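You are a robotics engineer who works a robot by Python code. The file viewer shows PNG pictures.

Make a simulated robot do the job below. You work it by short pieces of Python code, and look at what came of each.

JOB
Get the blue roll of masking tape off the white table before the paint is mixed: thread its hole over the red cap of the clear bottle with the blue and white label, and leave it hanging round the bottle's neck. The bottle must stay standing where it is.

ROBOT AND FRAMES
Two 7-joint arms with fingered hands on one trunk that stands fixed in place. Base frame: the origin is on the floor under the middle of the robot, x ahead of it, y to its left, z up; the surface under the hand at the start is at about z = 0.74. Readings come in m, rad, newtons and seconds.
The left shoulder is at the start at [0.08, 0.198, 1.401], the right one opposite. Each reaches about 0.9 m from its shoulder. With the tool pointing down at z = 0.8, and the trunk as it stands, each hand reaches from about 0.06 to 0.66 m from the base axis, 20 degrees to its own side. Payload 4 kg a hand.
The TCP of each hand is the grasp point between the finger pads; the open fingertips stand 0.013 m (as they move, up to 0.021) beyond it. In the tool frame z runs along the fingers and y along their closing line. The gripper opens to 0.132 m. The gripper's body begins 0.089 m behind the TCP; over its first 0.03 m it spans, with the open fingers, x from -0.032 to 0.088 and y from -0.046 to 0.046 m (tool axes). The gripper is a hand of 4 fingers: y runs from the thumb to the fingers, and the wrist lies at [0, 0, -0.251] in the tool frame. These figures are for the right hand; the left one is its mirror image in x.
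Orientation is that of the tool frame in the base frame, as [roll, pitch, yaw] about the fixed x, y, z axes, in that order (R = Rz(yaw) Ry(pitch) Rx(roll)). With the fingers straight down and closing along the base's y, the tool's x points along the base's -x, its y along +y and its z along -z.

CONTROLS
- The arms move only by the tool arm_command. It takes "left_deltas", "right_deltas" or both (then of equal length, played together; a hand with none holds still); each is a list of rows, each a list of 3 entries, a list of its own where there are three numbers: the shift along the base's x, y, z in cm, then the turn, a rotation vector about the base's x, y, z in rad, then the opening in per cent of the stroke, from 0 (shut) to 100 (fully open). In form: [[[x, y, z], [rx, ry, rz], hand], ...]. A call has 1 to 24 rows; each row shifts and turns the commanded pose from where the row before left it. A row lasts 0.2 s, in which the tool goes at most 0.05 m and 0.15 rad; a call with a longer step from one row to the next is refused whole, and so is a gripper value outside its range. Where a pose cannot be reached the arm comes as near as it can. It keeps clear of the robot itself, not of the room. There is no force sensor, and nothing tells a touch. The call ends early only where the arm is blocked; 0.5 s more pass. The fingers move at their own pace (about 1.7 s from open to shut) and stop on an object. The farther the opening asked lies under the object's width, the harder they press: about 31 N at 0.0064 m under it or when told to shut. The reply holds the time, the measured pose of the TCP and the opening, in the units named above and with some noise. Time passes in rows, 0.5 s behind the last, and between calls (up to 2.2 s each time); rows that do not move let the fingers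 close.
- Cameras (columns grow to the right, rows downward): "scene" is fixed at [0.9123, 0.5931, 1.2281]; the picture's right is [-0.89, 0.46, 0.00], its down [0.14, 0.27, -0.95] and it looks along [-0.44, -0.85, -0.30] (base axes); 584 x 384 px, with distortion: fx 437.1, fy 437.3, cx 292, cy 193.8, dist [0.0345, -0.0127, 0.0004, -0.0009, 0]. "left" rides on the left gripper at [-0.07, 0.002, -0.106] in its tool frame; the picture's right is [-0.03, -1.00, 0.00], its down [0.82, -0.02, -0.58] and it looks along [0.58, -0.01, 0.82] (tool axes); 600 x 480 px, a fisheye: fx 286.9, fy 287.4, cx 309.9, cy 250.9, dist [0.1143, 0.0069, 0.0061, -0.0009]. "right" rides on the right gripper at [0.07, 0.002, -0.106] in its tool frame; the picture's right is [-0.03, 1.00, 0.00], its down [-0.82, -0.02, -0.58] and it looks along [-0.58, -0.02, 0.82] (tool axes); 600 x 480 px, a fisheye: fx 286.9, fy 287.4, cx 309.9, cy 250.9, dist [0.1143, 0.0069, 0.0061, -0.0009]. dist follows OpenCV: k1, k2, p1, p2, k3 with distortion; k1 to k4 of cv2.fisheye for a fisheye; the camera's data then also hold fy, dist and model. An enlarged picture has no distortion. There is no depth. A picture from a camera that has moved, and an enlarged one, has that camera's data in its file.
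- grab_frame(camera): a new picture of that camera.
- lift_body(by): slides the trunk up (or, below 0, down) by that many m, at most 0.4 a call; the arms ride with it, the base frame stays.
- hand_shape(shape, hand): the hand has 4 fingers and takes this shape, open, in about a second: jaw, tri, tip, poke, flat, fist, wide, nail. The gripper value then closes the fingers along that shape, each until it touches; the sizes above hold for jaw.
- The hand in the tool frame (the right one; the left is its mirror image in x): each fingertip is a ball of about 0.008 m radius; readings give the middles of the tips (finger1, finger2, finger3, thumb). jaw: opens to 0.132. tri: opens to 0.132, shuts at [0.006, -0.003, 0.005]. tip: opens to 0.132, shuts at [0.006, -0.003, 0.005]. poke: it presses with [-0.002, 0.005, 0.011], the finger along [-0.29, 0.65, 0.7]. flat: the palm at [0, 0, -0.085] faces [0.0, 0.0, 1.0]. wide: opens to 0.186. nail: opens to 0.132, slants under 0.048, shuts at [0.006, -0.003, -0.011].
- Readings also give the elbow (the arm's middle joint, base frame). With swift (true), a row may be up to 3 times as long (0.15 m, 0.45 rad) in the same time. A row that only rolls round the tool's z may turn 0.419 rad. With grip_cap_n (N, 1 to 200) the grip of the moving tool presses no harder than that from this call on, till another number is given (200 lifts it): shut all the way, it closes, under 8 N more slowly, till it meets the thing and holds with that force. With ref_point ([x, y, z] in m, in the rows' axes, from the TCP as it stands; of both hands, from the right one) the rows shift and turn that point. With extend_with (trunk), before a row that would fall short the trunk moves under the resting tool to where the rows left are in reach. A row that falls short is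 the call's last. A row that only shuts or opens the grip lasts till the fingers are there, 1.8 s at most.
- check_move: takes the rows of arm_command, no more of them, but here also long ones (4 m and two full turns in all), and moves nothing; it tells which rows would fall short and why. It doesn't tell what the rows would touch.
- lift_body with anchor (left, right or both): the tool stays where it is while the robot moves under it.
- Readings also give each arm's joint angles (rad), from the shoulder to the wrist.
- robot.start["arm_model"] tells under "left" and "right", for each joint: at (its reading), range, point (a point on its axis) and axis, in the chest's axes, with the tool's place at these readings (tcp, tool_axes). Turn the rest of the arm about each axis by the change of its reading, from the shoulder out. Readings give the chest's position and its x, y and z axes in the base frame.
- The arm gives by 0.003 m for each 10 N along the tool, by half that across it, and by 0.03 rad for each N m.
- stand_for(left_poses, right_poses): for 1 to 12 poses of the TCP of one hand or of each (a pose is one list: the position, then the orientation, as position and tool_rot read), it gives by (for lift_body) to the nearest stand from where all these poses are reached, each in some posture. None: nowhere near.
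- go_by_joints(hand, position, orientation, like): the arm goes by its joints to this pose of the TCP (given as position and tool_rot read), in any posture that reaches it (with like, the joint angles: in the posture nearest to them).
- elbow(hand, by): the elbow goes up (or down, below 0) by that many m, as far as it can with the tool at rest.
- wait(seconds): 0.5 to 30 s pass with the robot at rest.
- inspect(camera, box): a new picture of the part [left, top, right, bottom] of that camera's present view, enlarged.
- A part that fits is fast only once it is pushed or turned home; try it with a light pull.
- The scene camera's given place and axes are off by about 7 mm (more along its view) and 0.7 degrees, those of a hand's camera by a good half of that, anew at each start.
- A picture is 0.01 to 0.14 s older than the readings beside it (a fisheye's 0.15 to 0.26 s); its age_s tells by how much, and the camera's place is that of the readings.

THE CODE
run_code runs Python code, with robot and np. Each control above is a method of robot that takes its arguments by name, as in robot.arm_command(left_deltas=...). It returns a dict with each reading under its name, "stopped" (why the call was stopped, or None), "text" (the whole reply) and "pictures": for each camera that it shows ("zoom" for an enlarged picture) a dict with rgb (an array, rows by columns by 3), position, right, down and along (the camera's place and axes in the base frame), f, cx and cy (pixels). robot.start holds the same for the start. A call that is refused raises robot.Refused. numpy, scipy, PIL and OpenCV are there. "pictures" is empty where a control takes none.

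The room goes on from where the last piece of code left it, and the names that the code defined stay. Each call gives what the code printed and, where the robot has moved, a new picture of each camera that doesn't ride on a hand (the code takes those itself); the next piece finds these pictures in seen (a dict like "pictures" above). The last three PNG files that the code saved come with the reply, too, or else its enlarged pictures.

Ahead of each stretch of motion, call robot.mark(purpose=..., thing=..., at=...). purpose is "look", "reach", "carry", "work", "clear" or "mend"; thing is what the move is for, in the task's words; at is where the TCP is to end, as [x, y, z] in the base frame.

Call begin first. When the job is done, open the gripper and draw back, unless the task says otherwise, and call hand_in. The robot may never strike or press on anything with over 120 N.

Request:
begin()

```text
The code runs in /workdir/runs/start0.
t: 0.0
left_position: [0.6073, 0.1837, 1.1916]
left_tool_rot: [3.141, 0.001, 3.141]
left_finger_gap: 0.1318
left_shape: jaw
left_fingertips: [[-0.0184, 0.0734, 0.0053], [0.0176, 0.0748, 0.0048], [0.018, -0.0746, 0.0056], [-0.0176, -0.0741, 0.0052]]
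left_joint angles: [-0.024, 0.539, 1.347, 0.143, 1.958, 2.74, -2.73]
left_elbow: [0.3164, 0.1911, 1.3426]
right_position: [0.5579, -0.3061, 1.2112]
right_tool_rot: [3.141, 0.003, -3.141]
right_finger_gap: 0.1321
right_shape: jaw
right_fingertips: [[0.0177, 0.0738, 0.0052], [-0.0182, 0.0748, 0.0043], [-0.0184, -0.0738, 0.0053], [0.0175, -0.0743, 0.0059]]
right_joint angles: [0.225, 0.396, 1.635, 0.035, 1.845, 2.862, 0.049]
right_elbow: [0.2734, -0.2408, 1.3544]
trunk travel left (down, up): [-0.81, 0.03]
chest position: [0.0036, -0.0006, 1.3997]
chest axes: [[1.0, -0.0002, -0.0032], [0.0002, 1.0, 0.0004], [0.0032, -0.0004, 1.0]]
at 0 s; pictures: scene
```

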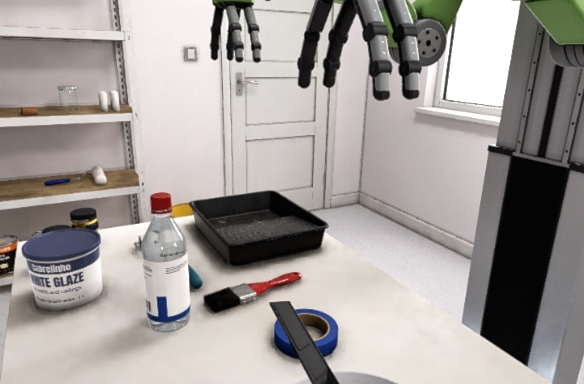

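```python
from PIL import Image
import json
print({k:v for k,v in robot.start.items() if k not in('pictures','text')})
def save(p,n):
    Image.fromarray(np.asarray(p['rgb']).astype(np.uint8)).save(n)
L=robot.grab_frame(camera='left'); R=robot.grab_frame(camera='right')
print(L['text'])
pl=L['pictures']['left']; pr=R['pictures']['right']
print({k:v for k,v in pl.items() if k!='rgb'})
save(pl,'l0.png'); save(pr,'r0.png')
Z=robot.inspect(camera='scene',box=[230,270,410,384])
save(Z['pictures']['zoom'],'z0.png')
print({k:v for k,v in Z['pictures']['zoom'].items() if k!='rgb'})
```

```text
{'stopped': None, 't': 0.0, 'left_position': [0.6073, 0.1837, 1.1916], 'left_tool_rot': [3.141, 0.001, 3.141], 'left_finger_gap': 0.1318, 'left_shape': 'jaw', 'left_fingertips': [[-0.0184, 0.0734, 0.0053], [0.0176, 0.0748, 0.0048], [0.018, -0.0746, 0.0056], [-0.0176, -0.0741, 0.0052]], 'left_joint angles': [-0.024, 0.539, 1.347, 0.143, 1.958, 2.74, -2.73], 'left_elbow': [0.3164, 0.1911, 1.3426], 'right_position': [0.5579, -0.3061, 1.2112], 'right_tool_rot': [3.141, 0.003, -3.141], 'right_finger_gap': 0.1321, 'right_shape': 'jaw', 'right_fingertips': [[0.0177, 0.0738, 0.0052], [-0.0182, 0.0748, 0.0043], [-0.0184, -0.0738, 0.0053], [0.0175, -0.0743, 0.0059]], 'right_joint angles': [0.225, 0.396, 1.635, 0.035, 1.845, 2.862, 0.049], 'right_elbow': [0.2734, -0.2408, 1.3544], 'trunk travel left (down, up)': [-0.81, 0.03], 'chest position': [0.0036, -0.0006, 1.3997], 'chest axes': [[1.0, -0.0002, -0.0032], [0.0002, 1.0, 0.0004], [0.0032, -0.0004, 1.0]], 'arm_model': {'left': {'at': [-0.02461, 0.53843, 1.34687, 0.14382, 1.95774, 2.73982, -2.73022], 'range': [[-1.8675, 1.8675], [-1.15192, 2.16421], [-0.45379, 1.65806], [0.03491, 2.56563], [-2.86234, 2.86234], [-2.86234, 2.86234], [-3.00197, 3.00197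]], 'point': [[0.0752, 0.1981, 0.1004], [0.0756, 0.198, 0.0003], [0.1621, 0.1959, -0.1436], [0.3104, 0.1923, -0.0569], [0.4138, 0.1897, -0.0457], [0.5995, 0.1852, 0.0467], [0.5999, 0.1851, -0.0233]], 'axis': [[-0.0032, 0.0004, 1.0], [-0.0245, -0.9997, 0.0003], [-0.0245, -0.9997, 0.0003], [-0.0245, -0.9997, 0.0003], [-0.8951, 0.0219, -0.4453], [-0.7967, 0.3465, 0.4952], [-0.006, 0.0007, 1.0]], 'slides': [False, False, False, False, False, False, False], 'tcp': [0.601, 0.185, -0.2046], 'tool_axes': [[-1.0, -0.0001, -0.006], [-0.0001, 1.0, -0.0007], [0.006, -0.0007, -1.0]]}, 'right': {'at': [0.22497, 0.39619, 1.63572, 0.03473, 1.84499, 2.86269, 0.04904], 'range': [[-1.8675, 1.8675], [-1.15192, 2.16421], [-0.45379, 1.65806], [0.03491, 2.56563], [-2.86234, 2.86234], [-2.86234, 2.86234], [-3.00197, 3.00197]], 'point': [[0.0752, -0.197, 0.1005], [0.0756, -0.197, 0.0005], [0.1392, -0.2115, -0.1543], [0.2699, -0.2415, -0.0469], [0.3703, -0.2645, -0.0318], [0.5478, -0.3052, 0.0675], [0.5485, -0.3052, -0.0025]], 'axis': [[0.0032, -0.0004, -1.0], [-0.2231, -0.9748, -0.0003], [-0.2231, -0.9748, -0.0003], [-0.2231, -0.9748, -0.0003], [0.8559, -0.1961, 0.4785], [0.8693, 0.0417, -0.4926], [0.0088, -0.0012, -1.0]], 'slides': [False, False, False, False, False, False, False], 'tcp': [0.5501, -0.3054, -0.1839], 'tool_axes': [[-1.0, 0.0002, -0.0088], [0.0002, 1.0, -0.0012], [0.0088, -0.0012, -1.0]]}}}
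taken
{'position': array([0.6786, 0.1861, 1.2979]), 'right': array([ 2.400e-02, -9.997e-01, -1.000e-04]), 'down': array([-0.8156, -0.0196,  0.5784]), 'along': array([-0.5782, -0.0138, -0.8158]), 'f': 286.9, 'cx': 309.9, 'cy': 250.9, 'fy': 287.4, 'dist': array([ 0.1143,  0.0069,  0.0061, -0.0009]), 'model': 'fisheye', 'age_s': 0.185}
{'position': array([0.9123, 0.5931, 1.2281]), 'right': array([-0.8863,  0.4631,  0.    ]), 'down': array([ 0.139 ,  0.2661, -0.9539]), 'along': array([-0.4417, -0.8454, -0.3002]), 'f': 1421.5, 'cx': 201.1, 'cy': -238.2, 'age_s': 0.097}
at 0 s; pictures: l0.png, r0.png, z0.png
```

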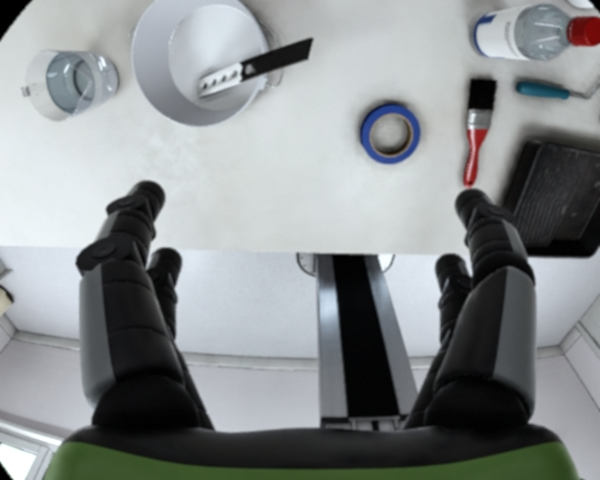

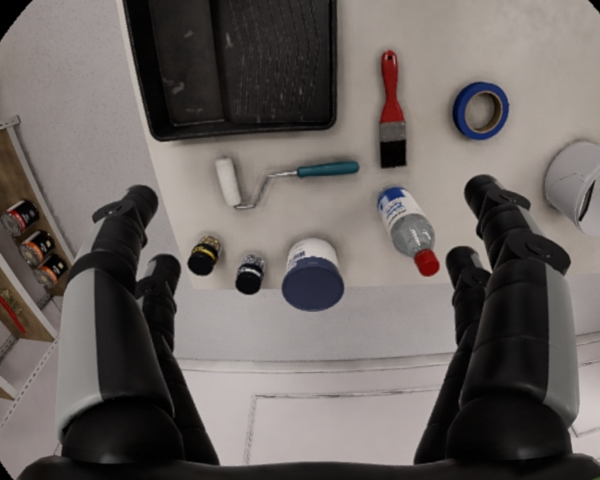

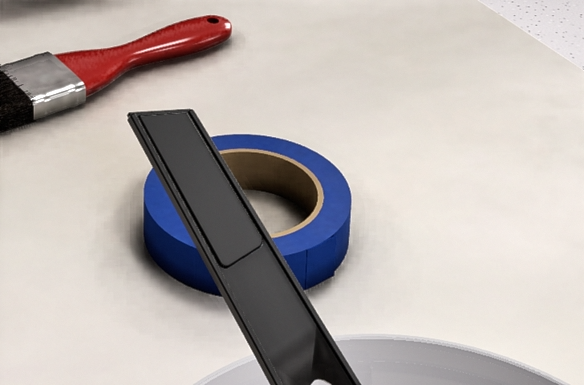

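```python
import cv2
def zoom(cam,box,n):
    p=robot.inspect(camera=cam,box=box)['pictures']['zoom']; save(p,n); print(n,p['rgb'].shape,{k:v for k,v in p.items() if k!='rgb'}); return p
zl=zoom('left',[340,92,440,172],'zl.png')
zr=zoom('right',[431,70,531,150],'zr.png')
zs=zoom('scene',[60,180,290,345],'zs.png')
```

```text
zl.png (600, 600, 3) {'position': array([0.6786, 0.1861, 1.2979]), 'right': array([ 2.400e-02, -9.997e-01, -1.000e-04]), 'down': array([-0.8156, -0.0196,  0.5784]), 'along': array([-0.5782, -0.0138, -0.8158]), 'f': 1485.6, 'cx': -158.8, 'cy': 970.2, 'age_s': 0.185}
zr.png (600, 600, 3) {'position': array([ 0.488 , -0.3036,  1.319 ]), 'right': array([ 0.0257,  0.9997, -0.0024]), 'down': array([ 0.815 , -0.0196,  0.5791]), 'along': array([ 0.5789, -0.0168, -0.8152]), 'f': 1128.6, 'cx': -510.4, 'cy': 965.1, 'age_s': 0.238}
zs.png (385, 584, 3) {'position': array([0.9123, 0.5931, 1.2281]), 'right': array([-0.8863,  0.4631,  0.    ]), 'down': array([ 0.139 ,  0.2661, -0.9539]), 'along': array([-0.4417, -0.8454, -0.3002]), 'f': 1024.3, 'cx': 563.3, 'cy': 32.3, 'age_s': 0.097}
at 0 s; pictures: zl.png, zr.png, zs.png
```

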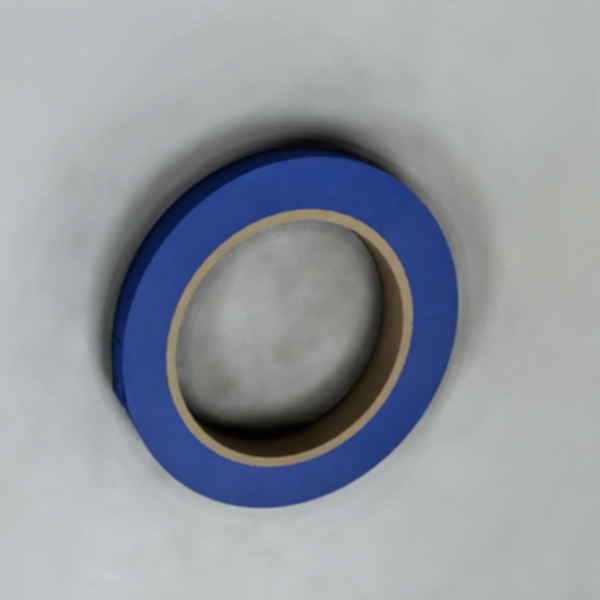

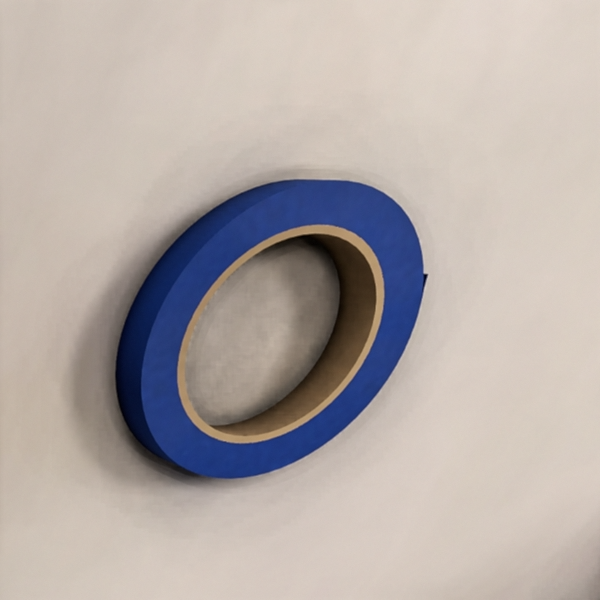

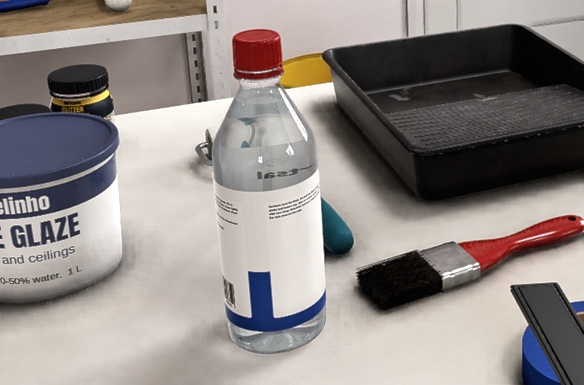

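```python
zlb=zoom('left',[460,0,600,90],'zlb.png')
zrb=zoom('right',[360,175,470,285],'zrb.png')
zsb=zoom('scene',[115,180,215,250],'zsb.png')
zs0=Z['pictures']['zoom']
```

```text
zlb.png (600, 600, 3) {'position': array([0.6786, 0.1861, 1.2979]), 'right': array([ 2.400e-02, -9.997e-01, -1.000e-04]), 'down': array([-0.8156, -0.0196,  0.5784]), 'along': array([-0.5782, -0.0138, -0.8158]), 'f': 388.6, 'cx': -233.5, 'cy': 833.1, 'age_s': 0.185}
zrb.png (600, 600, 3) {'position': array([ 0.488 , -0.3036,  1.319 ]), 'right': array([ 0.0257,  0.9997, -0.0024]), 'down': array([ 0.815 , -0.0196,  0.5791]), 'along': array([ 0.5789, -0.0168, -0.8152]), 'f': 1385.9, 'cx': -244.1, 'cy': 410.9, 'age_s': 0.238}
zsb.png (385, 584, 3) {'position': array([0.9123, 0.5931, 1.2281]), 'right': array([-0.8863,  0.4631,  0.    ]), 'down': array([ 0.139 ,  0.2661, -0.9539]), 'along': array([-0.4417, -0.8454, -0.3002]), 'f': 2407.8, 'cx': 987.9, 'cy': 76.0, 'age_s': 0.097}
at 0 s; pictures: zlb.png, zrb.png, zsb.png
```

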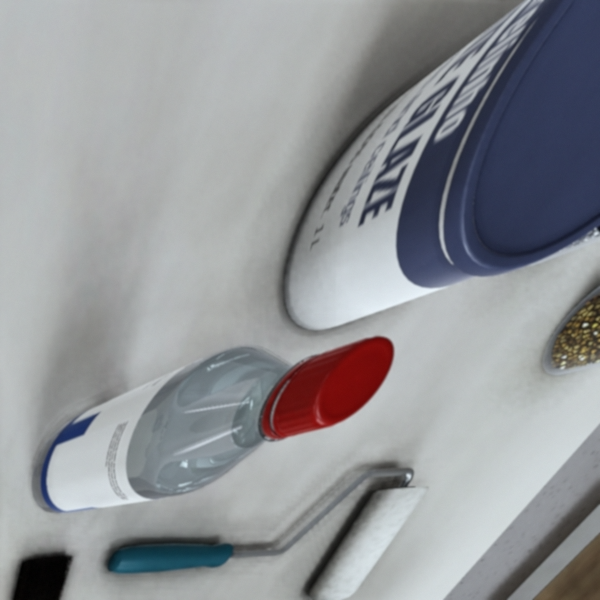

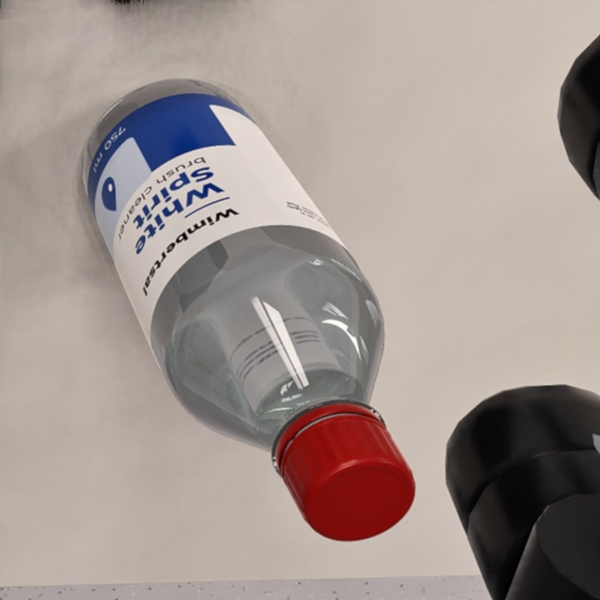

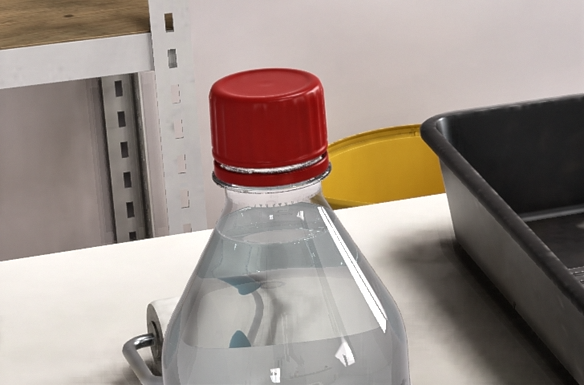

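```python
def ray(p,u,v):
    if p.get('model')=='fisheye':
        K=np.array([[p['f'],0,p['cx']],[0,p['fy'],p['cy']],[0,0,1]])
        x,y=cv2.fisheye.undistortPoints(np.array([[[u,v]]],float),K,np.array(p['dist'],float))[0,0]
    elif 'dist' in p:
        K=np.array([[p['f'],0,p['cx']],[0,p['fy'],p['cy']],[0,0,1]])
        x,y=cv2.undistortPoints(np.array([[[u,v]]],float),K,np.array(p['dist'],float))[0,0]
    else:
        x=(u-p['cx'])/p['f'];y=(v-p['cy'])/p['f']
    d=np.array(p['along'])+x*np.array(p['right'])+y*np.array(p['down'])
    return np.array(p['position']),d/np.linalg.norm(d)
def proj(p,P):
    P=np.atleast_2d(P)-np.array(p['position'])
    c=np.stack([P@p['right'],P@p['down'],P@p['along']],1)
    if p.get('model')=='fisheye':
        K=np.array([[p['f'],0,p['cx']],[0,p['fy'],p['cy']],[0,0,1]])
        return cv2.fisheye.projectPoints(c[None],np.zeros(3),np.zeros(3),K,np.array(p['dist'],float))[0][0]
    if 'dist' in p:
        K=np.array([[p['f'],0,p['cx']],[0,p['fy'],p['cy']],[0,0,1]])
        return cv2.projectPoints(c,np.zeros(3),np.zeros(3),K,np.array(p['dist'],float))[0][:,0]
    return np.stack([p['cx']+p['f']*c[:,0]/c[:,2],p['cy']+p['f']*c[:,1]/c[:,2]],1)
def tri(rs):
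    A=np.zeros((3,3));b=np.zeros(3)
    for o,d in rs:
        M=np.eye(3)-np.outer(d,d);A+=M;b+=M@o
    P=np.linalg.solve(A,b)
    return P,[np.round(np.linalg.norm(np.cross(P-o,d)),4) for o,d in rs]
def onz(p,u,v,z):
    o,d=ray(p,u,v);return o+d*(z-o[2])/d[2]
def circ(pts):
    pts=np.array(pts)[:,:2];A=np.c_[2*pts,np.ones(len(pts))];s=np.linalg.lstsq(A,(pts**2).sum(1),rcond=None)[0]
    r=np.sqrt(s[2]+s[0]**2+s[1]**2);return s[:2],r,np.std(np.linalg.norm(pts-s[:2],axis=1))
print('tape',tri([ray(zl,290,337),ray(zr,281,334),ray(zs0,247,192)]))
print('tape lr',tri([ray(zl,290,337),ray(zr,281,334)]))
print('cap',tri([ray(zlb,357,380),ray(zrb,359,499),ray(zsb,265,84)]))
print('cap rs',tri([ray(zrb,359,499),ray(zsb,265,84)]))
print('cap lr',tri([ray(zlb,357,380),ray(zrb,359,499)]))
for z in (0.76,0.765,0.77):
    print(z)
    print(' L core outer',circ([onz(zl,u,v,z) for u,v in [(305,209),(413,310),(275,467),(166,360),(200,266),(380,234),(370,415),(195,435)]]))
    print(' L core inner',circ([onz(zl,u,v,z) for u,v in [(305,220),(404,312),(275,457),(177,360)]]))
    print(' L outer',circ([onz(zl,u,v,z) for u,v in [(320,155),(458,300),(265,507),(123,370),(410,193),(400,440)]]))
    print(' R core outer',circ([onz(zr,u,v,z) for u,v in [(320,225),(384,290),(240,443),(177,375),(230,268),(340,385)]]))
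    print(' R outer',circ([onz(zr,u,v,z) for u,v in [(335,180),(425,265),(228,478),(141,385),(360,407)]]))
```

```text
tape (array([0.56888011, 0.02648307, 0.77343693]), [np.float64(0.0076), np.float64(0.0136), np.float64(0.0174)])
tape lr (array([0.56141963, 0.03299783, 0.7633248 ]), [np.float64(0.005), np.float64(0.005)])
cap (array([ 0.76879622, -0.12933341,  0.99372647]), [np.float64(0.0075), np.float64(0.0104), np.float64(0.0179)])
cap rs (array([ 0.77112726, -0.13132606,  0.99621157]), [np.float64(0.0141), np.float64(0.0141)])
cap lr (array([ 0.76228231, -0.12659963,  0.98812103]), [np.float64(0.0015), np.float64(0.0015)])
0.76
 L core outer (array([0.56358024, 0.03068155]), np.float64(0.04136666452281011), np.float64(0.0003742697769826436))
 L core inner (array([0.56340151, 0.03009839]), np.float64(0.038176970283796935), np.float64(1.0901791150057843e-05))
 L outer (array([0.56370665, 0.03084467]), np.float64(0.05615539768530236), np.float64(0.00036507047662599285))
 R core outer (array([0.55892322, 0.03623741]), np.float64(0.04106034316794671), np.float64(0.0009219814929671945))
 R outer (array([0.55846179, 0.03620009]), np.float64(0.05658012380559379), np.float64(0.0008772100613649518))
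0.765
 L core outer (array([0.56464939, 0.03212622]), np.float64(0.04098214449563822), np.float64(0.00037079078667793164))
 L core inner (array([0.56447233, 0.03154849]), np.float64(0.03782209976619375), np.float64(1.0800454552661319e-05))
 L outer (array([0.56477463, 0.03228783]), np.float64(0.05563341034857658), np.float64(0.00036167699757204814))
 R core outer (array([0.55828885, 0.03319772]), np.float64(0.04069307712887599), np.float64(0.0009137347890944823))
 R outer (array([0.55783154, 0.03316073]), np.float64(0.05607404040840396), np.float64(0.0008693638175244324))
0.77
 L core outer (array([0.56571855, 0.0335709 ]), np.float64(0.04059762446847142), np.float64(0.0003673117963731908))
 L core inner (array([0.56554314, 0.03299859]), np.float64(0.03746722924859651), np.float64(1.0699117955211359e-05))
 L outer (array([0.56584261, 0.03373099]), np.float64(0.05511142301184258), np.float64(0.0003582835185180672))
 R core outer (array([0.55765447, 0.03015803]), np.float64(0.040325811089806485), np.float64(0.0009054880852218197))
 R outer (array([0.55720129, 0.03012138]), np.float64(0.055567957011214426), np.float64(0.0008615175736839786))
at 0 s; pictures: none, as the robot has not moved
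```

```python
from scipy.spatial.transform import Rotation as Rot
zf=zoom('scene',[195,0,435,120],'zf.png')
zb=zoom('scene',[60,185,280,340],'zb.png')
def Rtool(tilt,yaw):
    # fingers down, then pitched forward by tilt, then yawed
    R0=np.diag([-1.,1,-1])
    return Rot.from_euler('z',yaw,degrees=True).as_matrix()@Rot.from_euler('y',-tilt,degrees=True).as_matrix()@R0
def eul(R): return Rot.from_matrix(R).as_euler('xyz').tolist()
print(Rtool(20,0)[:,2])
for t in (10,15,20,25,30,35):
    poses=[[0.562,0.032,0.757]+eul(Rtool(min(t,15),20)),[0.765,-0.128,1.03]+eul(Rtool(t,6)),[0.765,-0.128,0.92]+eul(Rtool(t,6))]
    try:
        r=robot.stand_for(right_poses=poses); print(t,r['text'])
    except Exception as e: print(t,e)
```

```text
zf.png (385, 584, 3) {'position': array([0.9123, 0.5931, 1.2281]), 'right': array([-0.8863,  0.4631,  0.    ]), 'down': array([ 0.139 ,  0.2661, -0.9539]), 'along': array([-0.4417, -0.8454, -0.3002]), 'f': 1067.2, 'cx': 235.9, 'cy': 470.7, 'age_s': 0.097}
zb.png (385, 584, 3) {'position': array([0.9123, 0.5931, 1.2281]), 'right': array([-0.8863,  0.4631,  0.    ]), 'down': array([ 0.139 ,  0.2661, -0.9539]), 'along': array([-0.4417, -0.8454, -0.3002]), 'f': 1091.1, 'cx': 593.4, 'cy': 21.7, 'age_s': 0.097}
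[ 0.34202014  0.         -0.93969262]
10 by: None
15 by: None
20 by: -0.2
25 by: -0.2
30 by: -0.2
35 by: -0.2
at 0 s; pictures: scene, zf.png, zb.png
```

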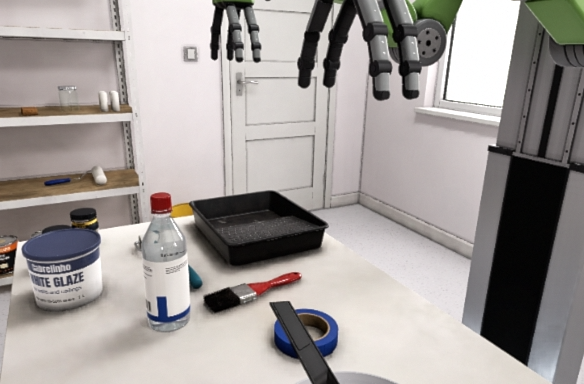

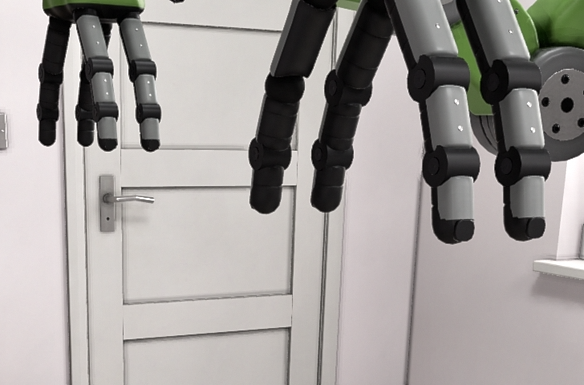

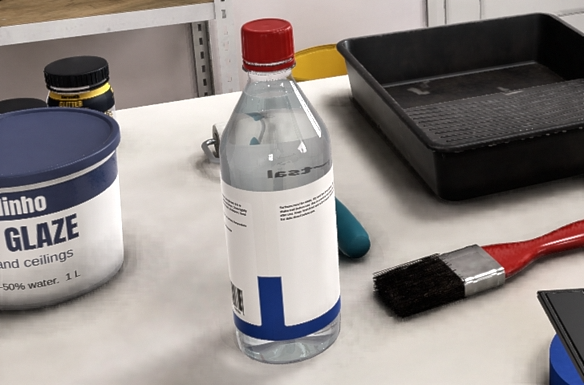

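```python
S=robot.start
def tips(st,h):
    R=Rot.from_euler('xyz',st[h+'_tool_rot']).as_matrix()
    return np.array(st[h+'_position'])+np.array(st[h+'_fingertips'])@R.T
print(proj(zf,tips(S,'left')).round(1)); print(proj(zf,tips(S,'right')).round(1))
print(proj(pr,tips(S,'right')).round(1)); print(proj(pl,tips(S,'left')).round(1))
zl2=zoom('left',[440,60,560,200],'zl2.png')
zr2=zoom('right',[290,35,440,185],'zr2.png')
zs2=zoom('scene',[185,255,315,325],'zs2.png')
```

```text
[[484.  245.2]
 [555.1 240.3]
 [353.4 218.4]
 [295.9 220. ]]
[[171.5 163.3]
 [130.9 162.5]
 [ 69.  160.2]
 [105.7 160.6]]
[[469.5 197.6]
 [453.6 261.5]
 [171.2 266. ]
 [149.5 204.6]]
[[150.8 200.6]
 [166.6 264. ]
 [450.9 269. ]
 [472.1 209.5]]
zl2.png (600, 600, 3) {'position': array([0.6786, 0.1861, 1.2979]), 'right': array([ 2.400e-02, -9.997e-01, -1.000e-04]), 'down': array([-0.8156, -0.0196,  0.5784]), 'along': array([-0.5782, -0.0138, -0.8158]), 'f': 840.9, 'cx': -398.1, 'cy': 756.9, 'age_s': 0.185}
zr2.png (600, 600, 3) {'position': array([ 0.488 , -0.3036,  1.319 ]), 'right': array([ 0.0257,  0.9997, -0.0024]), 'down': array([ 0.815 , -0.0196,  0.5791]), 'along': array([ 0.5789, -0.0168, -0.8152]), 'f': 893.5, 'cx': 91.4, 'cy': 807.4, 'age_s': 0.238}
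zs2.png (385, 584, 3) {'position': array([0.9123, 0.5931, 1.2281]), 'right': array([-0.8863,  0.4631,  0.    ]), 'down': array([ 0.139 ,  0.2661, -0.9539]), 'along': array([-0.4417, -0.8454, -0.3002]), 'f': 1969.7, 'cx': 480.3, 'cy': -239.5, 'age_s': 0.097}
at 0 s; pictures: zl2.png, zr2.png, zs2.png
```

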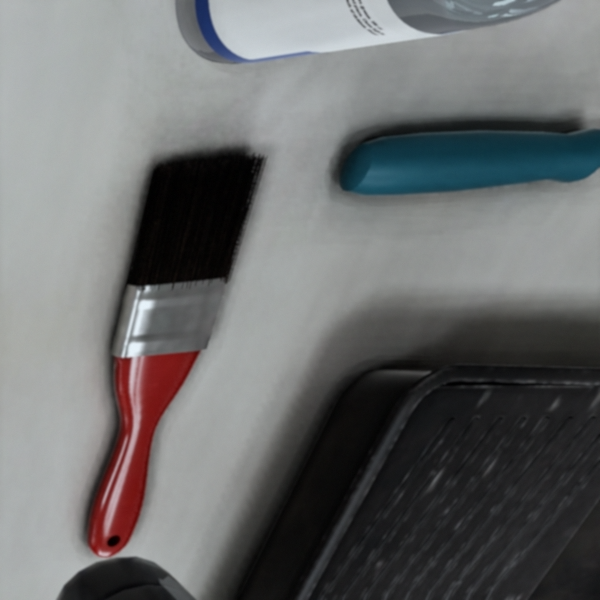

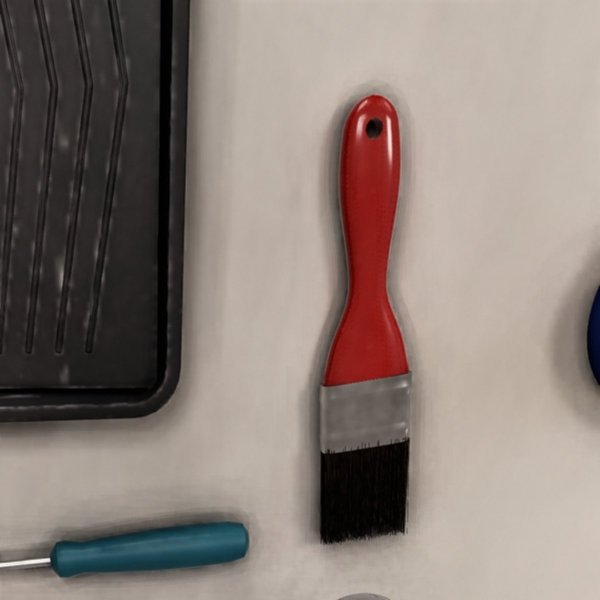

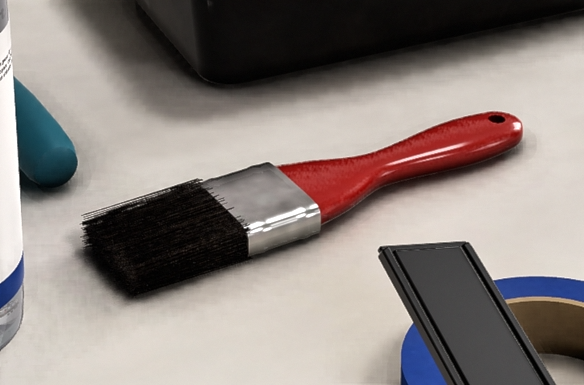

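```python
from scipy.optimize import least_squares
def adj(p,x):
    # x: 3 translation + 3 rotation in camera axes
    C=np.stack([p['right'],p['down'],p['along']],1).astype(float)
    q=dict(p); C2=C@Rot.from_rotvec(x[3:6]).as_matrix()
    q['position']=np.array(p['position'])+C@x[:3]; q['right'],q['down'],q['along']=C2.T
    return q
ps=S['pictures']['scene']
obs={
 'tape':[('L',zl,290,337),('R',zr,281,334),('S',zs0,247,192)],
 'cap':[('L',zlb,355,381),('R',zrb,359,499),('S',zsb,265,84)],
 'hole':[('L',zl2,113,541),('R',zr2,374,127),('S',zs2,497,119)],
 'fer1':[('L',zl2,208,349),('R',zr2,324,387),('S',zs2,270,163)],
 'fer2':[('L',zl2,121,357),('R',zr2,407,374),('S',zs2,316,204)],
 'roll':[('L',zl2,352,170),('R',zr2,246,540),('S',zs2,50,165)],
}
known=[('S',zf,u,v,P) for (u,v),P in zip([(454,226),(524,222),(325,198),(265,199)],tips(S,'left'))]+\
      [('S',zf,u,v,P) for (u,v),P in zip([(150,143),(108,143),(47,138),(85,139)],tips(S,'right'))]
def BA(obs,known,extra=None):
    names=list(obs); P0=[tri([ray(p,u,v) for c,p,u,v in obs[n]])[0] for n in names]
    ci={'S':0,'L':6,'R':12}
    def res(x):
        r=[x[0:3]/np.array([.005,.005,.009]),x[3:6]/.009,x[6:9]/.003,x[9:12]/.005,x[12:15]/.003,x[15:18]/.005]
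        for i,n in enumerate(names):
            P=x[18+3*i:21+3*i]
            for c,p,u,v in obs[n]:
                o,d=ray(adj(p,x[ci[c]:ci[c]+6]),u,v); r.append(np.cross(P-o,d)/(.003 if n=='roll' else .0012))
        for c,p,u,v,P in known:
            o,d=ray(adj(p,x[ci[c]:ci[c]+6]),u,v); r.append(np.cross(P-o,d)/.0015)
        return np.concatenate(r)
    s=least_squares(res,np.r_[np.zeros(18),np.ravel(P0)])
    cov=np.linalg.inv(s.jac.T@s.jac); sd=np.sqrt(np.diag(cov))
    print('cost',s.cost); 
    for c in ci: print(c,s.x[ci[c]:ci[c]+6].round(4))
    for i,n in enumerate(names): print(n,s.x[18+3*i:21+3*i].round(4),sd[18+3*i:21+3*i].round(4))
    return {c:s.x[ci[c]:ci[c]+6] for c in ci},{n:s.x[18+3*i:21+3*i] for i,n in enumerate(names)}
cal,pts=BA(obs,known)
zt=pts['tape'][2]
a=adj(zl,cal['L'])
print(' L core inner',circ([onz(a,u,v,zt) for u,v in [(305,220),(404,312),(275,457),(177,360)]]))
print(' L outer',circ([onz(a,u,v,zt) for u,v in [(320,155),(458,300),(265,507),(123,370),(410,193),(400,440)]]))
# tape thickness from the scene camera: the vertical seam
a=adj(zs0,cal['S']); top=onz(a,305,251,zt); print(top)
for dz in (.02,.024,.028,.03): print(dz,proj(a,top-[0,0,dz]))
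# bottle profile
a=adj(zb,cal['S']); cap=pts['cap']
def prof(a,u,v):
    o,d=ray(a,u,v); t=((cap-o)[:2]@d[:2])/(d[:2]@d[:2]); P=o+t*d
    return round(P[2],4),round(float(np.cross(np.r_[(P-cap)[:2],0],np.r_[d[:2],0])[2]/np.linalg.norm(d[:2])),4)
for l,r in [((241,30),(293,28)),((242,62),(295,60)),((247,80),(291,76)),((234,110),(312,105)),((224,130),(325,124)),((220,150),(331,145)),((222,185),(334,180)),((229,260),(338,255)),((236,330),(341,325))]:
    A,B=prof(a,*l),prof(a,*r); print(A,B,'dia',abs(A[1]-B[1]))
print('stirrer',tri([ray(adj(pl,cal['L']),311,48),ray(adj(zs0,cal['S']),160,111)]))
```

```text
cost 14.104944976430758
S [ 0.0085  0.0032  0.0025 -0.0122  0.014  -0.012 ]
L [ 0.0004  0.0009 -0.0008 -0.0003  0.0029 -0.0025]
R [-0.0009  0.0009  0.0033 -0.0037 -0.0055  0.0032]
tape [0.5646 0.0299 0.7631] [0.0024 0.0026 0.0035]
cap [ 0.7649 -0.1302  0.9868] [0.0019 0.0029 0.002 ]
hole [ 0.4787 -0.1652  0.752 ] [0.0025 0.0031 0.0035]
fer1 [ 0.5972 -0.1756  0.7527] [0.0023 0.0031 0.0033]
fer2 [ 0.5922 -0.1282  0.7529] [0.0023 0.003  0.0034]
roll [ 0.6873 -0.2152  0.7533] [0.0029 0.004  0.0044]
 L core inner (array([0.56397428, 0.02925567]), np.float64(0.03805320274796769), np.float64(1.351220957728277e-05))
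 L outer (array([0.56427043, 0.02999534]), np.float64(0.055973501051108536), np.float64(0.0003635380524880427))
[0.56348581 0.08655179 0.76312484]
0.02 [[303.48835185 283.91923125]]
0.024 [[303.19127422 290.42021893]]
0.028 [[302.89520859 296.89906079]]
0.03 [[302.74755366 300.13021237]]
(np.float64(0.9848), -0.0162) (np.float64(0.9834), 0.0178) dia 0.034
(np.float64(0.9618), -0.0174) (np.float64(0.96), 0.0175) dia 0.0349
(np.float64(0.9484), -0.0152) (np.float64(0.9484), 0.0141) dia 0.0293
(np.float64(0.9274), -0.0255) (np.float64(0.9255), 0.0268) dia 0.0523
(np.float64(0.9135), -0.0332) (np.float64(0.9103), 0.0348) dia 0.068
(np.float64(0.899), -0.0371) (np.float64(0.8937), 0.038) dia 0.0751
(np.float64(0.8722), -0.0381) (np.float64(0.866), 0.0385) dia 0.0766
(np.float64(0.8126), -0.0385) (np.float64(0.8045), 0.0379) dia 0.0764
(np.float64(0.7541), -0.0385) (np.float64(0.7445), 0.0368) dia 0.0753
stirrer (array([0.69714969, 0.18496118, 0.93712838]), [np.float64(0.0006), np.float64(0.0006)])
at 0 s; pictures: none, as the robot has not moved
```

```python
zs3=zoom('scene',[118,215,214,279],'zs3.png')
zs4=zoom('scene',[120,275,216,339],'zs4.png')
zr3=zoom('right',[380,200,445,265],'zr3.png')
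```

```text
zs3.png (385, 584, 3) {'position': array([0.9123, 0.5931, 1.2281]), 'right': array([-0.8863,  0.4631,  0.    ]), 'down': array([ 0.139 ,  0.2661, -0.9539]), 'along': array([-0.4417, -0.8454, -0.3002]), 'f': 2635.0, 'cx': 1047.5, 'cy': -127.0, 'age_s': 0.097}
zs4.png (385, 584, 3) {'position': array([0.9123, 0.5931, 1.2281]), 'right': array([-0.8863,  0.4631,  0.    ]), 'down': array([ 0.139 ,  0.2661, -0.9539]), 'along': array([-0.4417, -0.8454, -0.3002]), 'f': 2638.3, 'cx': 1035.1, 'cy': -486.5, 'age_s': 0.097}
zr3.png (600, 600, 3) {'position': array([ 0.488 , -0.3036,  1.319 ]), 'right': array([ 0.0257,  0.9997, -0.0024]), 'down': array([ 0.815 , -0.0196,  0.5791]), 'along': array([ 0.5789, -0.0168, -0.8152]), 'f': 2238.2, 'cx': -535.2, 'cy': 452.3, 'age_s': 0.238}
at 0 s; pictures: zs3.png, zs4.png, zr3.png
```

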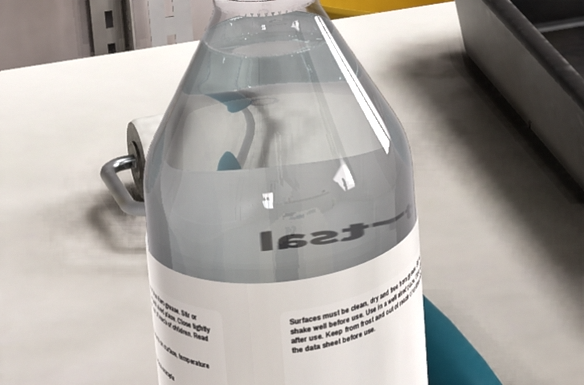

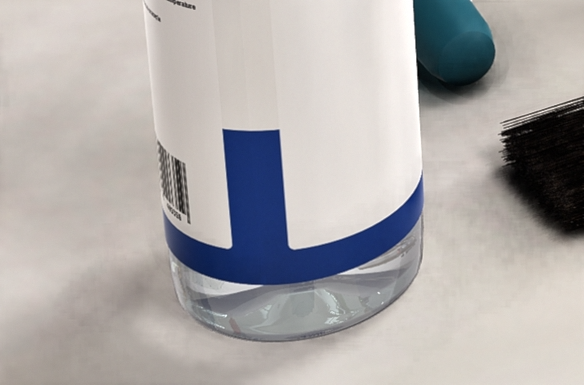

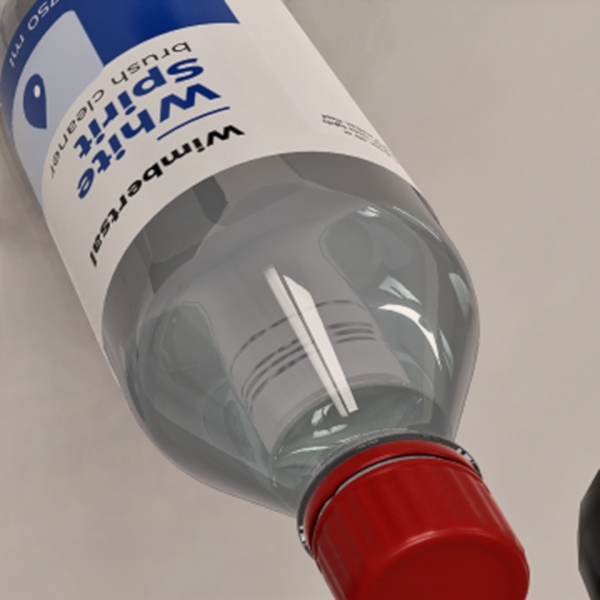

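```python
a=adj(zs3,cal['S'])
for l,r in [((203,42),(340,30)),((170,108),(382,90)),((150,152),(405,135)),((144,185),(413,165)),((146,245),(419,222)),((158,380),(426,370))]:
    A,B=prof(a,*l),prof(a,*r); print(A,B,'dia',abs(A[1]-B[1]))
a=adj(zs4,cal['S'])
for l,r in [((144,5),(413,5)),((155,130),(420,120)),((163,215),(423,180))]:
    A,B=prof(a,*l),prof(a,*r); print(A,B,'dia',abs(A[1]-B[1]))
a=adj(zr3,cal['R'])
for l,r in [((45,210),(285,0)),((102,340),(418,190)),((135,412),(465,265)),((200,480),(478,350))]:
    A,B=prof(a,*l),prof(a,*r); print(A,B,'dia',abs(A[1]-B[1]))
for t in (20,25,30,35,40,45):
  for nm,poses in [('pick',[[0.564,0.03,0.753]+eul(Rtool(min(t,15),20))]),('high',[[0.765,-0.13,1.02]+eul(Rtool(t,6))]),('low',[[0.765,-0.13,0.905]+eul(Rtool(t,6))])]:
    r=robot.stand_for(right_poses=poses); print(t,nm,r['text'],end=' | ')
  print()
```

```text
(np.float64(0.9401), -0.018) (np.float64(0.9399), 0.0199) dia 0.0379
(np.float64(0.9211), -0.0286) (np.float64(0.9202), 0.0305) dia 0.0591
(np.float64(0.9084), -0.0352) (np.float64(0.9054), 0.0362) dia 0.0714
(np.float64(0.8984), -0.0377) (np.float64(0.8956), 0.0379) dia 0.0756
(np.float64(0.8795), -0.0388) (np.float64(0.877), 0.0386) dia 0.0774
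(np.float64(0.8356), -0.0392) (np.float64(0.8274), 0.0378) dia 0.077
(np.float64(0.8409), -0.0389) (np.float64(0.8295), 0.038) dia 0.0769
(np.float64(0.7991), -0.0393) (np.float64(0.7897), 0.0379) dia 0.0772
(np.float64(0.7698), -0.0395) (np.float64(0.7685), 0.0376) dia 0.0771
(np.float64(0.8078), 0.0394) (np.float64(0.7722), -0.0376) dia 0.077
(np.float64(0.8704), 0.0388) (np.float64(0.874), -0.0376) dia 0.0764
(np.float64(0.9006), 0.0382) (np.float64(0.9056), -0.0367) dia 0.0749
(np.float64(0.93), 0.0313) (np.float64(0.9308), -0.0295) dia 0.0608
20 pick by: -0.2 | 20 high by: -0.1 | 20 low by: -0.2 | 
25 pick by: -0.2 | 25 high by: -0.1 | 25 low by: -0.2 | 
30 pick by: -0.2 | 30 high by: -0.1 | 30 low by: -0.2 | 
35 pick by: -0.2 | 35 high by: -0.1 | 35 low by: -0.3 | 
40 pick by: -0.2 | 40 high by: -0.2 | 40 low by: -0.3 | 
45 pick by: -0.2 | 45 high by: -0.1 | 45 low by: -0.3 |
at 0 s; pictures: scene
```

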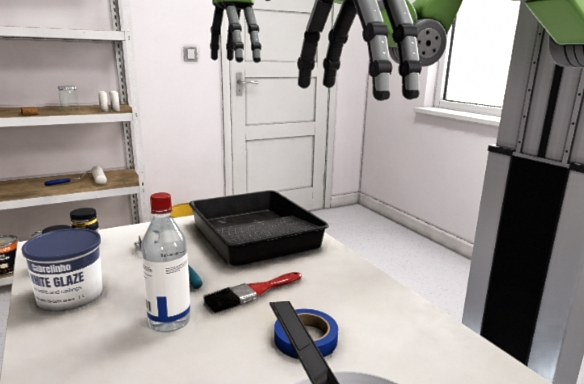

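```python
def rowsTo(p0,R0,p1,R1,g,n=1):
    dp=(np.array(p1)-np.array(p0))*100/n; rv=Rot.from_matrix(R1@R0.T).as_rotvec()/n
    return [[dp.tolist(),rv.tolist(),g] for _ in range(n)]
p0=np.array(S['right_position']);R0=Rot.from_euler('xyz',S['right_tool_rot']).as_matrix()
M=S['arm_model']['right']
def fk(q):
    T=np.eye(4)
    for a,p,d in zip(M['axis'],M['point'],np.array(q)-np.array(M['at'])):
        Rm=Rot.from_rotvec(np.array(a)/np.linalg.norm(a)*d).as_matrix();A=np.eye(4);A[:3,:3]=Rm;A[:3,3]=np.array(p)-Rm@p;T=T@A
    return T[:3,:3]@M['tcp']+T[:3,3],T[:3,:3]@np.array(M['tool_axes']).T
for down in (0.2,0.23,0.26):
  for tp,tb in ((15,20),(15,23),(15,26)):
    up=np.array([0,0,down])
    way=[(p0,R0),(np.array([0.545,0.022,0.84])+up,Rtool(tp,15)),(np.array([0.564,0.03,0.758])+up,Rtool(tp,15)),(np.array([0.57,0.02,0.85])+up,Rtool(tp,15)),
         (np.array([0.66,-0.08,1.02])+up,Rtool(tb,8)),(np.array([0.765,-0.13,1.025])+up,Rtool(tb,6)),(np.array([0.765,-0.13,0.915])+up,Rtool(tb,6)),(np.array([0.68,-0.14,1.02])+up,Rtool(tb,6))]
    rows=sum([rowsTo(*way[i],*way[i+1],100) for i in range(len(way)-1)],[])
    r=robot.check_move(right_deltas=rows); print(down,tp,tb,r['text'])
```

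```text
0.2 15 20 every row is in reach
right fingertips at the last pose, as now bent (base frame): [[0.655, -0.068, 1.211], [0.689, -0.064, 1.224], [0.704, -0.211, 1.224], [0.671, -0.215, 1.212]]
0.2 15 23 every row is in reach
right fingertips at the last pose, as now bent (base frame): [[0.656, -0.068, 1.211], [0.689, -0.064, 1.225], [0.704, -0.211, 1.225], [0.671, -0.215, 1.211]]
0.2 15 26 every row is in reach
right fingertips at the last pose, as now bent (base frame): [[0.657, -0.068, 1.21], [0.689, -0.064, 1.226], [0.704, -0.211, 1.226], [0.672, -0.215, 1.21]]
0.23 15 20 every row is in reach
right fingertips at the last pose, as now bent (base frame): [[0.655, -0.068, 1.241], [0.689, -0.064, 1.254], [0.704, -0.211, 1.254], [0.671, -0.215, 1.242]]
0.23 15 23 every row is in reach
right fingertips at the last pose, as now bent (base frame): [[0.656, -0.068, 1.241], [0.689, -0.064, 1.255], [0.704, -0.211, 1.255], [0.671, -0.215, 1.241]]
0.23 15 26 every row is in reach
right fingertips at the last pose, as now bent (base frame): [[0.657, -0.068, 1.24], [0.689, -0.064, 1.256], [0.704, -0.211, 1.256], [0.672, -0.215, 1.24]]
0.26 15 20 every row is in reach
right fingertips at the last pose, as now bent (base frame): [[0.655, -0.068, 1.271], [0.689, -0.064, 1.284], [0.704, -0.211, 1.284], [0.671, -0.215, 1.272]]
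0.26 15 23 every row is in reach
right fingertips at the last pose, as now bent (base frame): [[0.656, -0.068, 1.271], [0.689, -0.064, 1.285], [0.704, -0.211, 1.285], [0.671, -0.215, 1.271]]
0.26 15 26 every row is in reach
right fingertips at the last pose, as now bent (base frame): [[0.657, -0.068, 1.27], [0.689, -0.064, 1.286], [0.704, -0.211, 1.286], [0.672, -0.215, 1.27]]
at 0 s; pictures: scene
```

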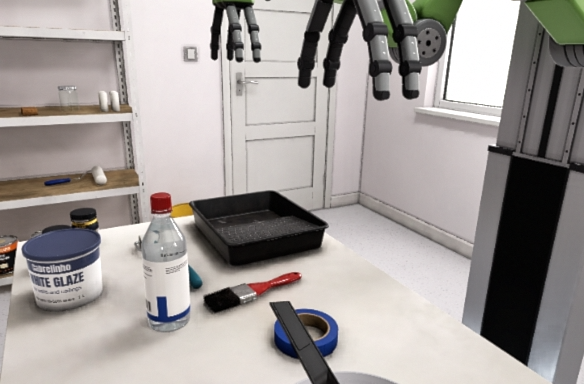

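```python
robot.mark(purpose='reach',thing='blue roll of masking tape',at=[0.564,0.030,0.760])
st=robot.lift_body(by=-0.2); print(st['text'])
pr1=robot.grab_frame(camera='right')['pictures']['right']; save(pr1,'r1.png')
pl1=robot.grab_frame(camera='left')['pictures']['left']; save(pl1,'l1.png')
```

```text
t: 3.0
left_position: [0.6079, 0.1843, 0.9912]
left_tool_rot: [3.141, 0.001, 3.141]
left_finger_gap: 0.1318
left_shape: jaw
left_fingertips: [[-0.0184, 0.0734, 0.0053], [0.0176, 0.0748, 0.0048], [0.018, -0.0746, 0.0056], [-0.0176, -0.0741, 0.0052]]
left_joint angles: [-0.024, 0.527, 1.328, 0.178, 1.944, 2.754, -2.744]
left_elbow: [0.3184, 0.1919, 1.143]
right_position: [0.5575, -0.3059, 1.0139]
right_tool_rot: [3.141, 0.003, -3.141]
right_finger_gap: 0.1321
right_shape: jaw
right_fingertips: [[0.0177, 0.0738, 0.0052], [-0.0182, 0.0748, 0.0043], [-0.0184, -0.0738, 0.0053], [0.0175, -0.0743, 0.0059]]
right_joint angles: [0.225, 0.379, 1.621, 0.07, 1.829, 2.88, 0.033]
right_elbow: [0.276, -0.2455, 1.1531]
trunk travel left (down, up): [-0.61, 0.23]
chest position: [0.003, -0.0011, 1.2065]
chest axes: [[1.0, 0.0, -0.0029], [0.0, 1.0, 0.0003], [0.0029, -0.0003, 1.0]]
at 3 s; pictures: scene, r1.png, l1.png
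```

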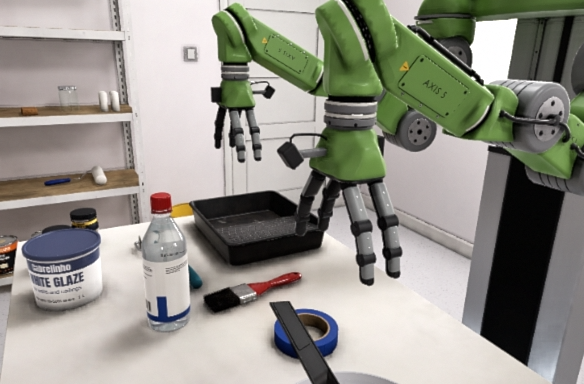

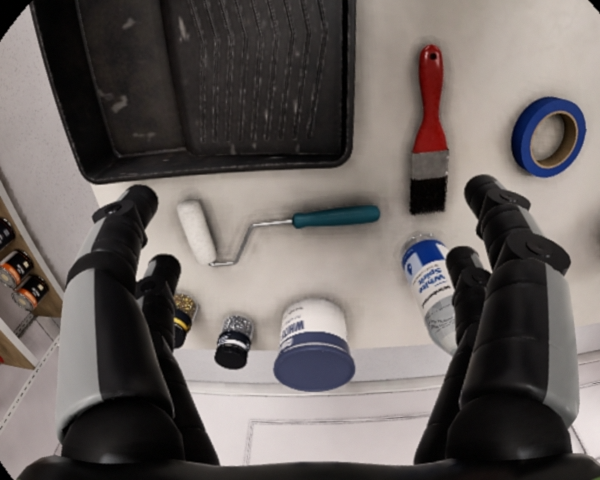

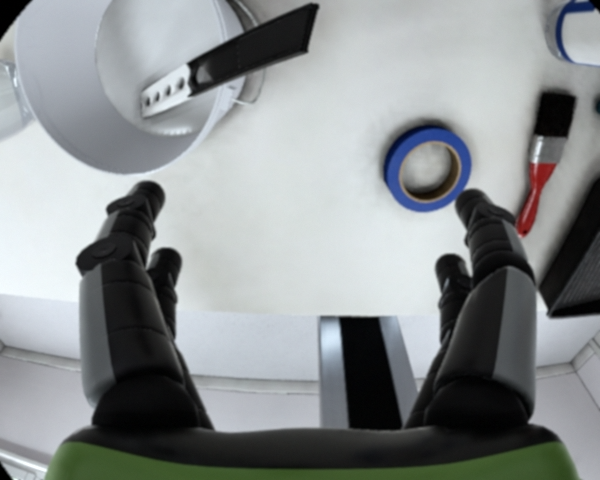

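```python
zl_1=zoom('left',[373,113,483,223],'zl_1.png')
zr_1=zoom('right',[498,87,598,187],'zr_1.png')
zr_1b=zoom('right',[385,35,475,225],'zr_1b.png')
from scipy.spatial.transform import Slerp
from scipy.interpolate import CubicSpline
def pose(st,h='right'): return np.array(st[h+'_position']),Rot.from_euler('xyz',st[h+'_tool_rot']).as_matrix()
def mkrows(Ps,Rs,g):
    gs=g if hasattr(g,'__len__') else [g]*(len(Ps)-1)
    return [[((Ps[i+1]-Ps[i])*100).tolist(),Rot.from_matrix(Rs[i+1]@Rs[i].T).as_rotvec().tolist(),float(gs[i])] for i in range(len(Ps)-1)]
def ease(n):
    w=np.minimum(np.minimum(np.arange(1,n+1),np.arange(n,0,-1))/2.5,1); return np.r_[0,np.cumsum(w)/w.sum()]
def bez(C,s):
    C=[np.array(c,float) for c in C]
    def f(t):
        Q=C
        while len(Q)>1: Q=[(1-t)*a+t*b for a,b in zip(Q,Q[1:])]
        return Q[0]
    T=np.linspace(0,1,300);X=np.array([f(t) for t in T]);Ln=np.r_[0,np.cumsum(np.linalg.norm(np.diff(X,axis=0),axis=1))]
    return np.array([f(t) for t in np.interp(s*Ln[-1],Ln,T)])
def path(C,Ra,Rb,n,g):
    s=ease(n);Ps=bez(C,s);Rs=Slerp([0,1],Rot.from_matrix([Ra,Rb]))(np.clip(s,0,1)).as_matrix()
    return mkrows(Ps,Rs,g),Ps
p,Rn=pose(st)
Rg=Rtool(15,12); G=np.array([0.564,0.030,0.760])-0.0*Rg[:,2]
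pre=G-0.062*Rg[:,2]
rows,Ps=path([p,[0.545,-0.03,0.94],pre],Rn,Rg,12,100)
print(Ps.round(3)); print(max(np.linalg.norm(r[0]) for r in rows))
print(robot.check_move(right_deltas=rows)['text'])
st=robot.arm_command(right_deltas=rows); print(st['text']); cmdP,cmdR=pre.copy(),Rg.copy()
pr2=robot.grab_frame(camera='right')['pictures']['right']; save(pr2,'r2.png')
```

```text
zl_1.png (600, 600, 3) {'position': array([0.6792, 0.1867, 1.0971]), 'right': array([ 2.510e-02, -9.997e-01, -1.000e-04]), 'down': array([-0.8155, -0.0206,  0.5783]), 'along': array([-0.5782, -0.0145, -0.8158]), 'f': 1274.2, 'cx': -284.2, 'cy': 713.9, 'age_s': 0.212}
zr_1.png (600, 600, 3) {'position': array([ 0.4885, -0.3041,  1.1207]), 'right': array([0.0258, 0.9997, 0.0012]), 'down': array([ 0.8143, -0.0217,  0.58  ]), 'along': array([ 0.5798, -0.014 , -0.8146]), 'f': 878.9, 'cx': -644.2, 'cy': 762.2, 'age_s': 0.232}
zr_1b.png (600, 600, 3) {'position': array([ 0.4885, -0.3041,  1.1207]), 'right': array([0.0258, 0.9997, 0.0012]), 'down': array([ 0.8143, -0.0217,  0.58  ]), 'along': array([ 0.5798, -0.014 , -0.8146]), 'f': 712.1, 'cx': -49.8, 'cy': 665.0, 'age_s': 0.232}
[[ 0.558 -0.306  1.014]
 [ 0.557 -0.291  1.01 ]
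 [ 0.556 -0.262  1.001]
 [ 0.554 -0.226  0.99 ]
 [ 0.553 -0.19   0.977]
 [ 0.551 -0.155  0.963]
 [ 0.55  -0.12   0.947]
 [ 0.549 -0.086  0.929]
 [ 0.548 -0.054  0.909]
 [ 0.548 -0.024  0.885]
 [ 0.548  0.002  0.858]
 [ 0.548  0.02   0.833]
 [ 0.548  0.027  0.82 ]]
3.805744291036048
every row is in reach
right fingertips at the last pose, as now bent (base frame): [[0.516, 0.096, 0.81], [0.55, 0.103, 0.819], [0.581, -0.042, 0.819], [0.546, -0.049, 0.81]]
t: 6.5
left_position: [0.6084, 0.1865, 0.9923]
left_tool_rot: [3.141, 0.0, 3.141]
left_finger_gap: 0.1318
left_shape: jaw
left_fingertips: [[-0.0184, 0.0734, 0.0053], [0.0176, 0.0748, 0.0048], [0.018, -0.0746, 0.0056], [-0.0176, -0.0741, 0.0052]]
left_joint angles: [-0.024, 0.536, 1.328, 0.169, 1.943, 2.756, -2.745]
left_elbow: [0.3162, 0.1943, 1.141]
right_position: [0.5444, 0.0267, 0.8192]
right_tool_rot: [-3.14, 0.259, -2.933]
right_finger_gap: 0.1321
right_shape: jaw
right_fingertips: [[0.0177, 0.0738, 0.0052], [-0.0182, 0.0748, 0.0043], [-0.0184, -0.0738, 0.0053], [0.0175, -0.0743, 0.0059]]
right_joint angles: [-0.485, -0.014, 1.011, 0.991, 2.318, 2.155, 1.077]
right_elbow: [0.2222, -0.1241, 0.973]
right joints allow a turn about the tool's z of: [2.094, -4.189]
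trunk travel left (down, up): [-0.615, 0.225]
chest position: [0.0039, 0.0003, 1.2021]
chest axes: [[1.0, 0.0, -0.0028], [0.0, 1.0, -0.0005], [0.0028, 0.0005, 1.0]]
at 7 s; pictures: scene, zr_1.png, zr_1b.png, r2.png
```

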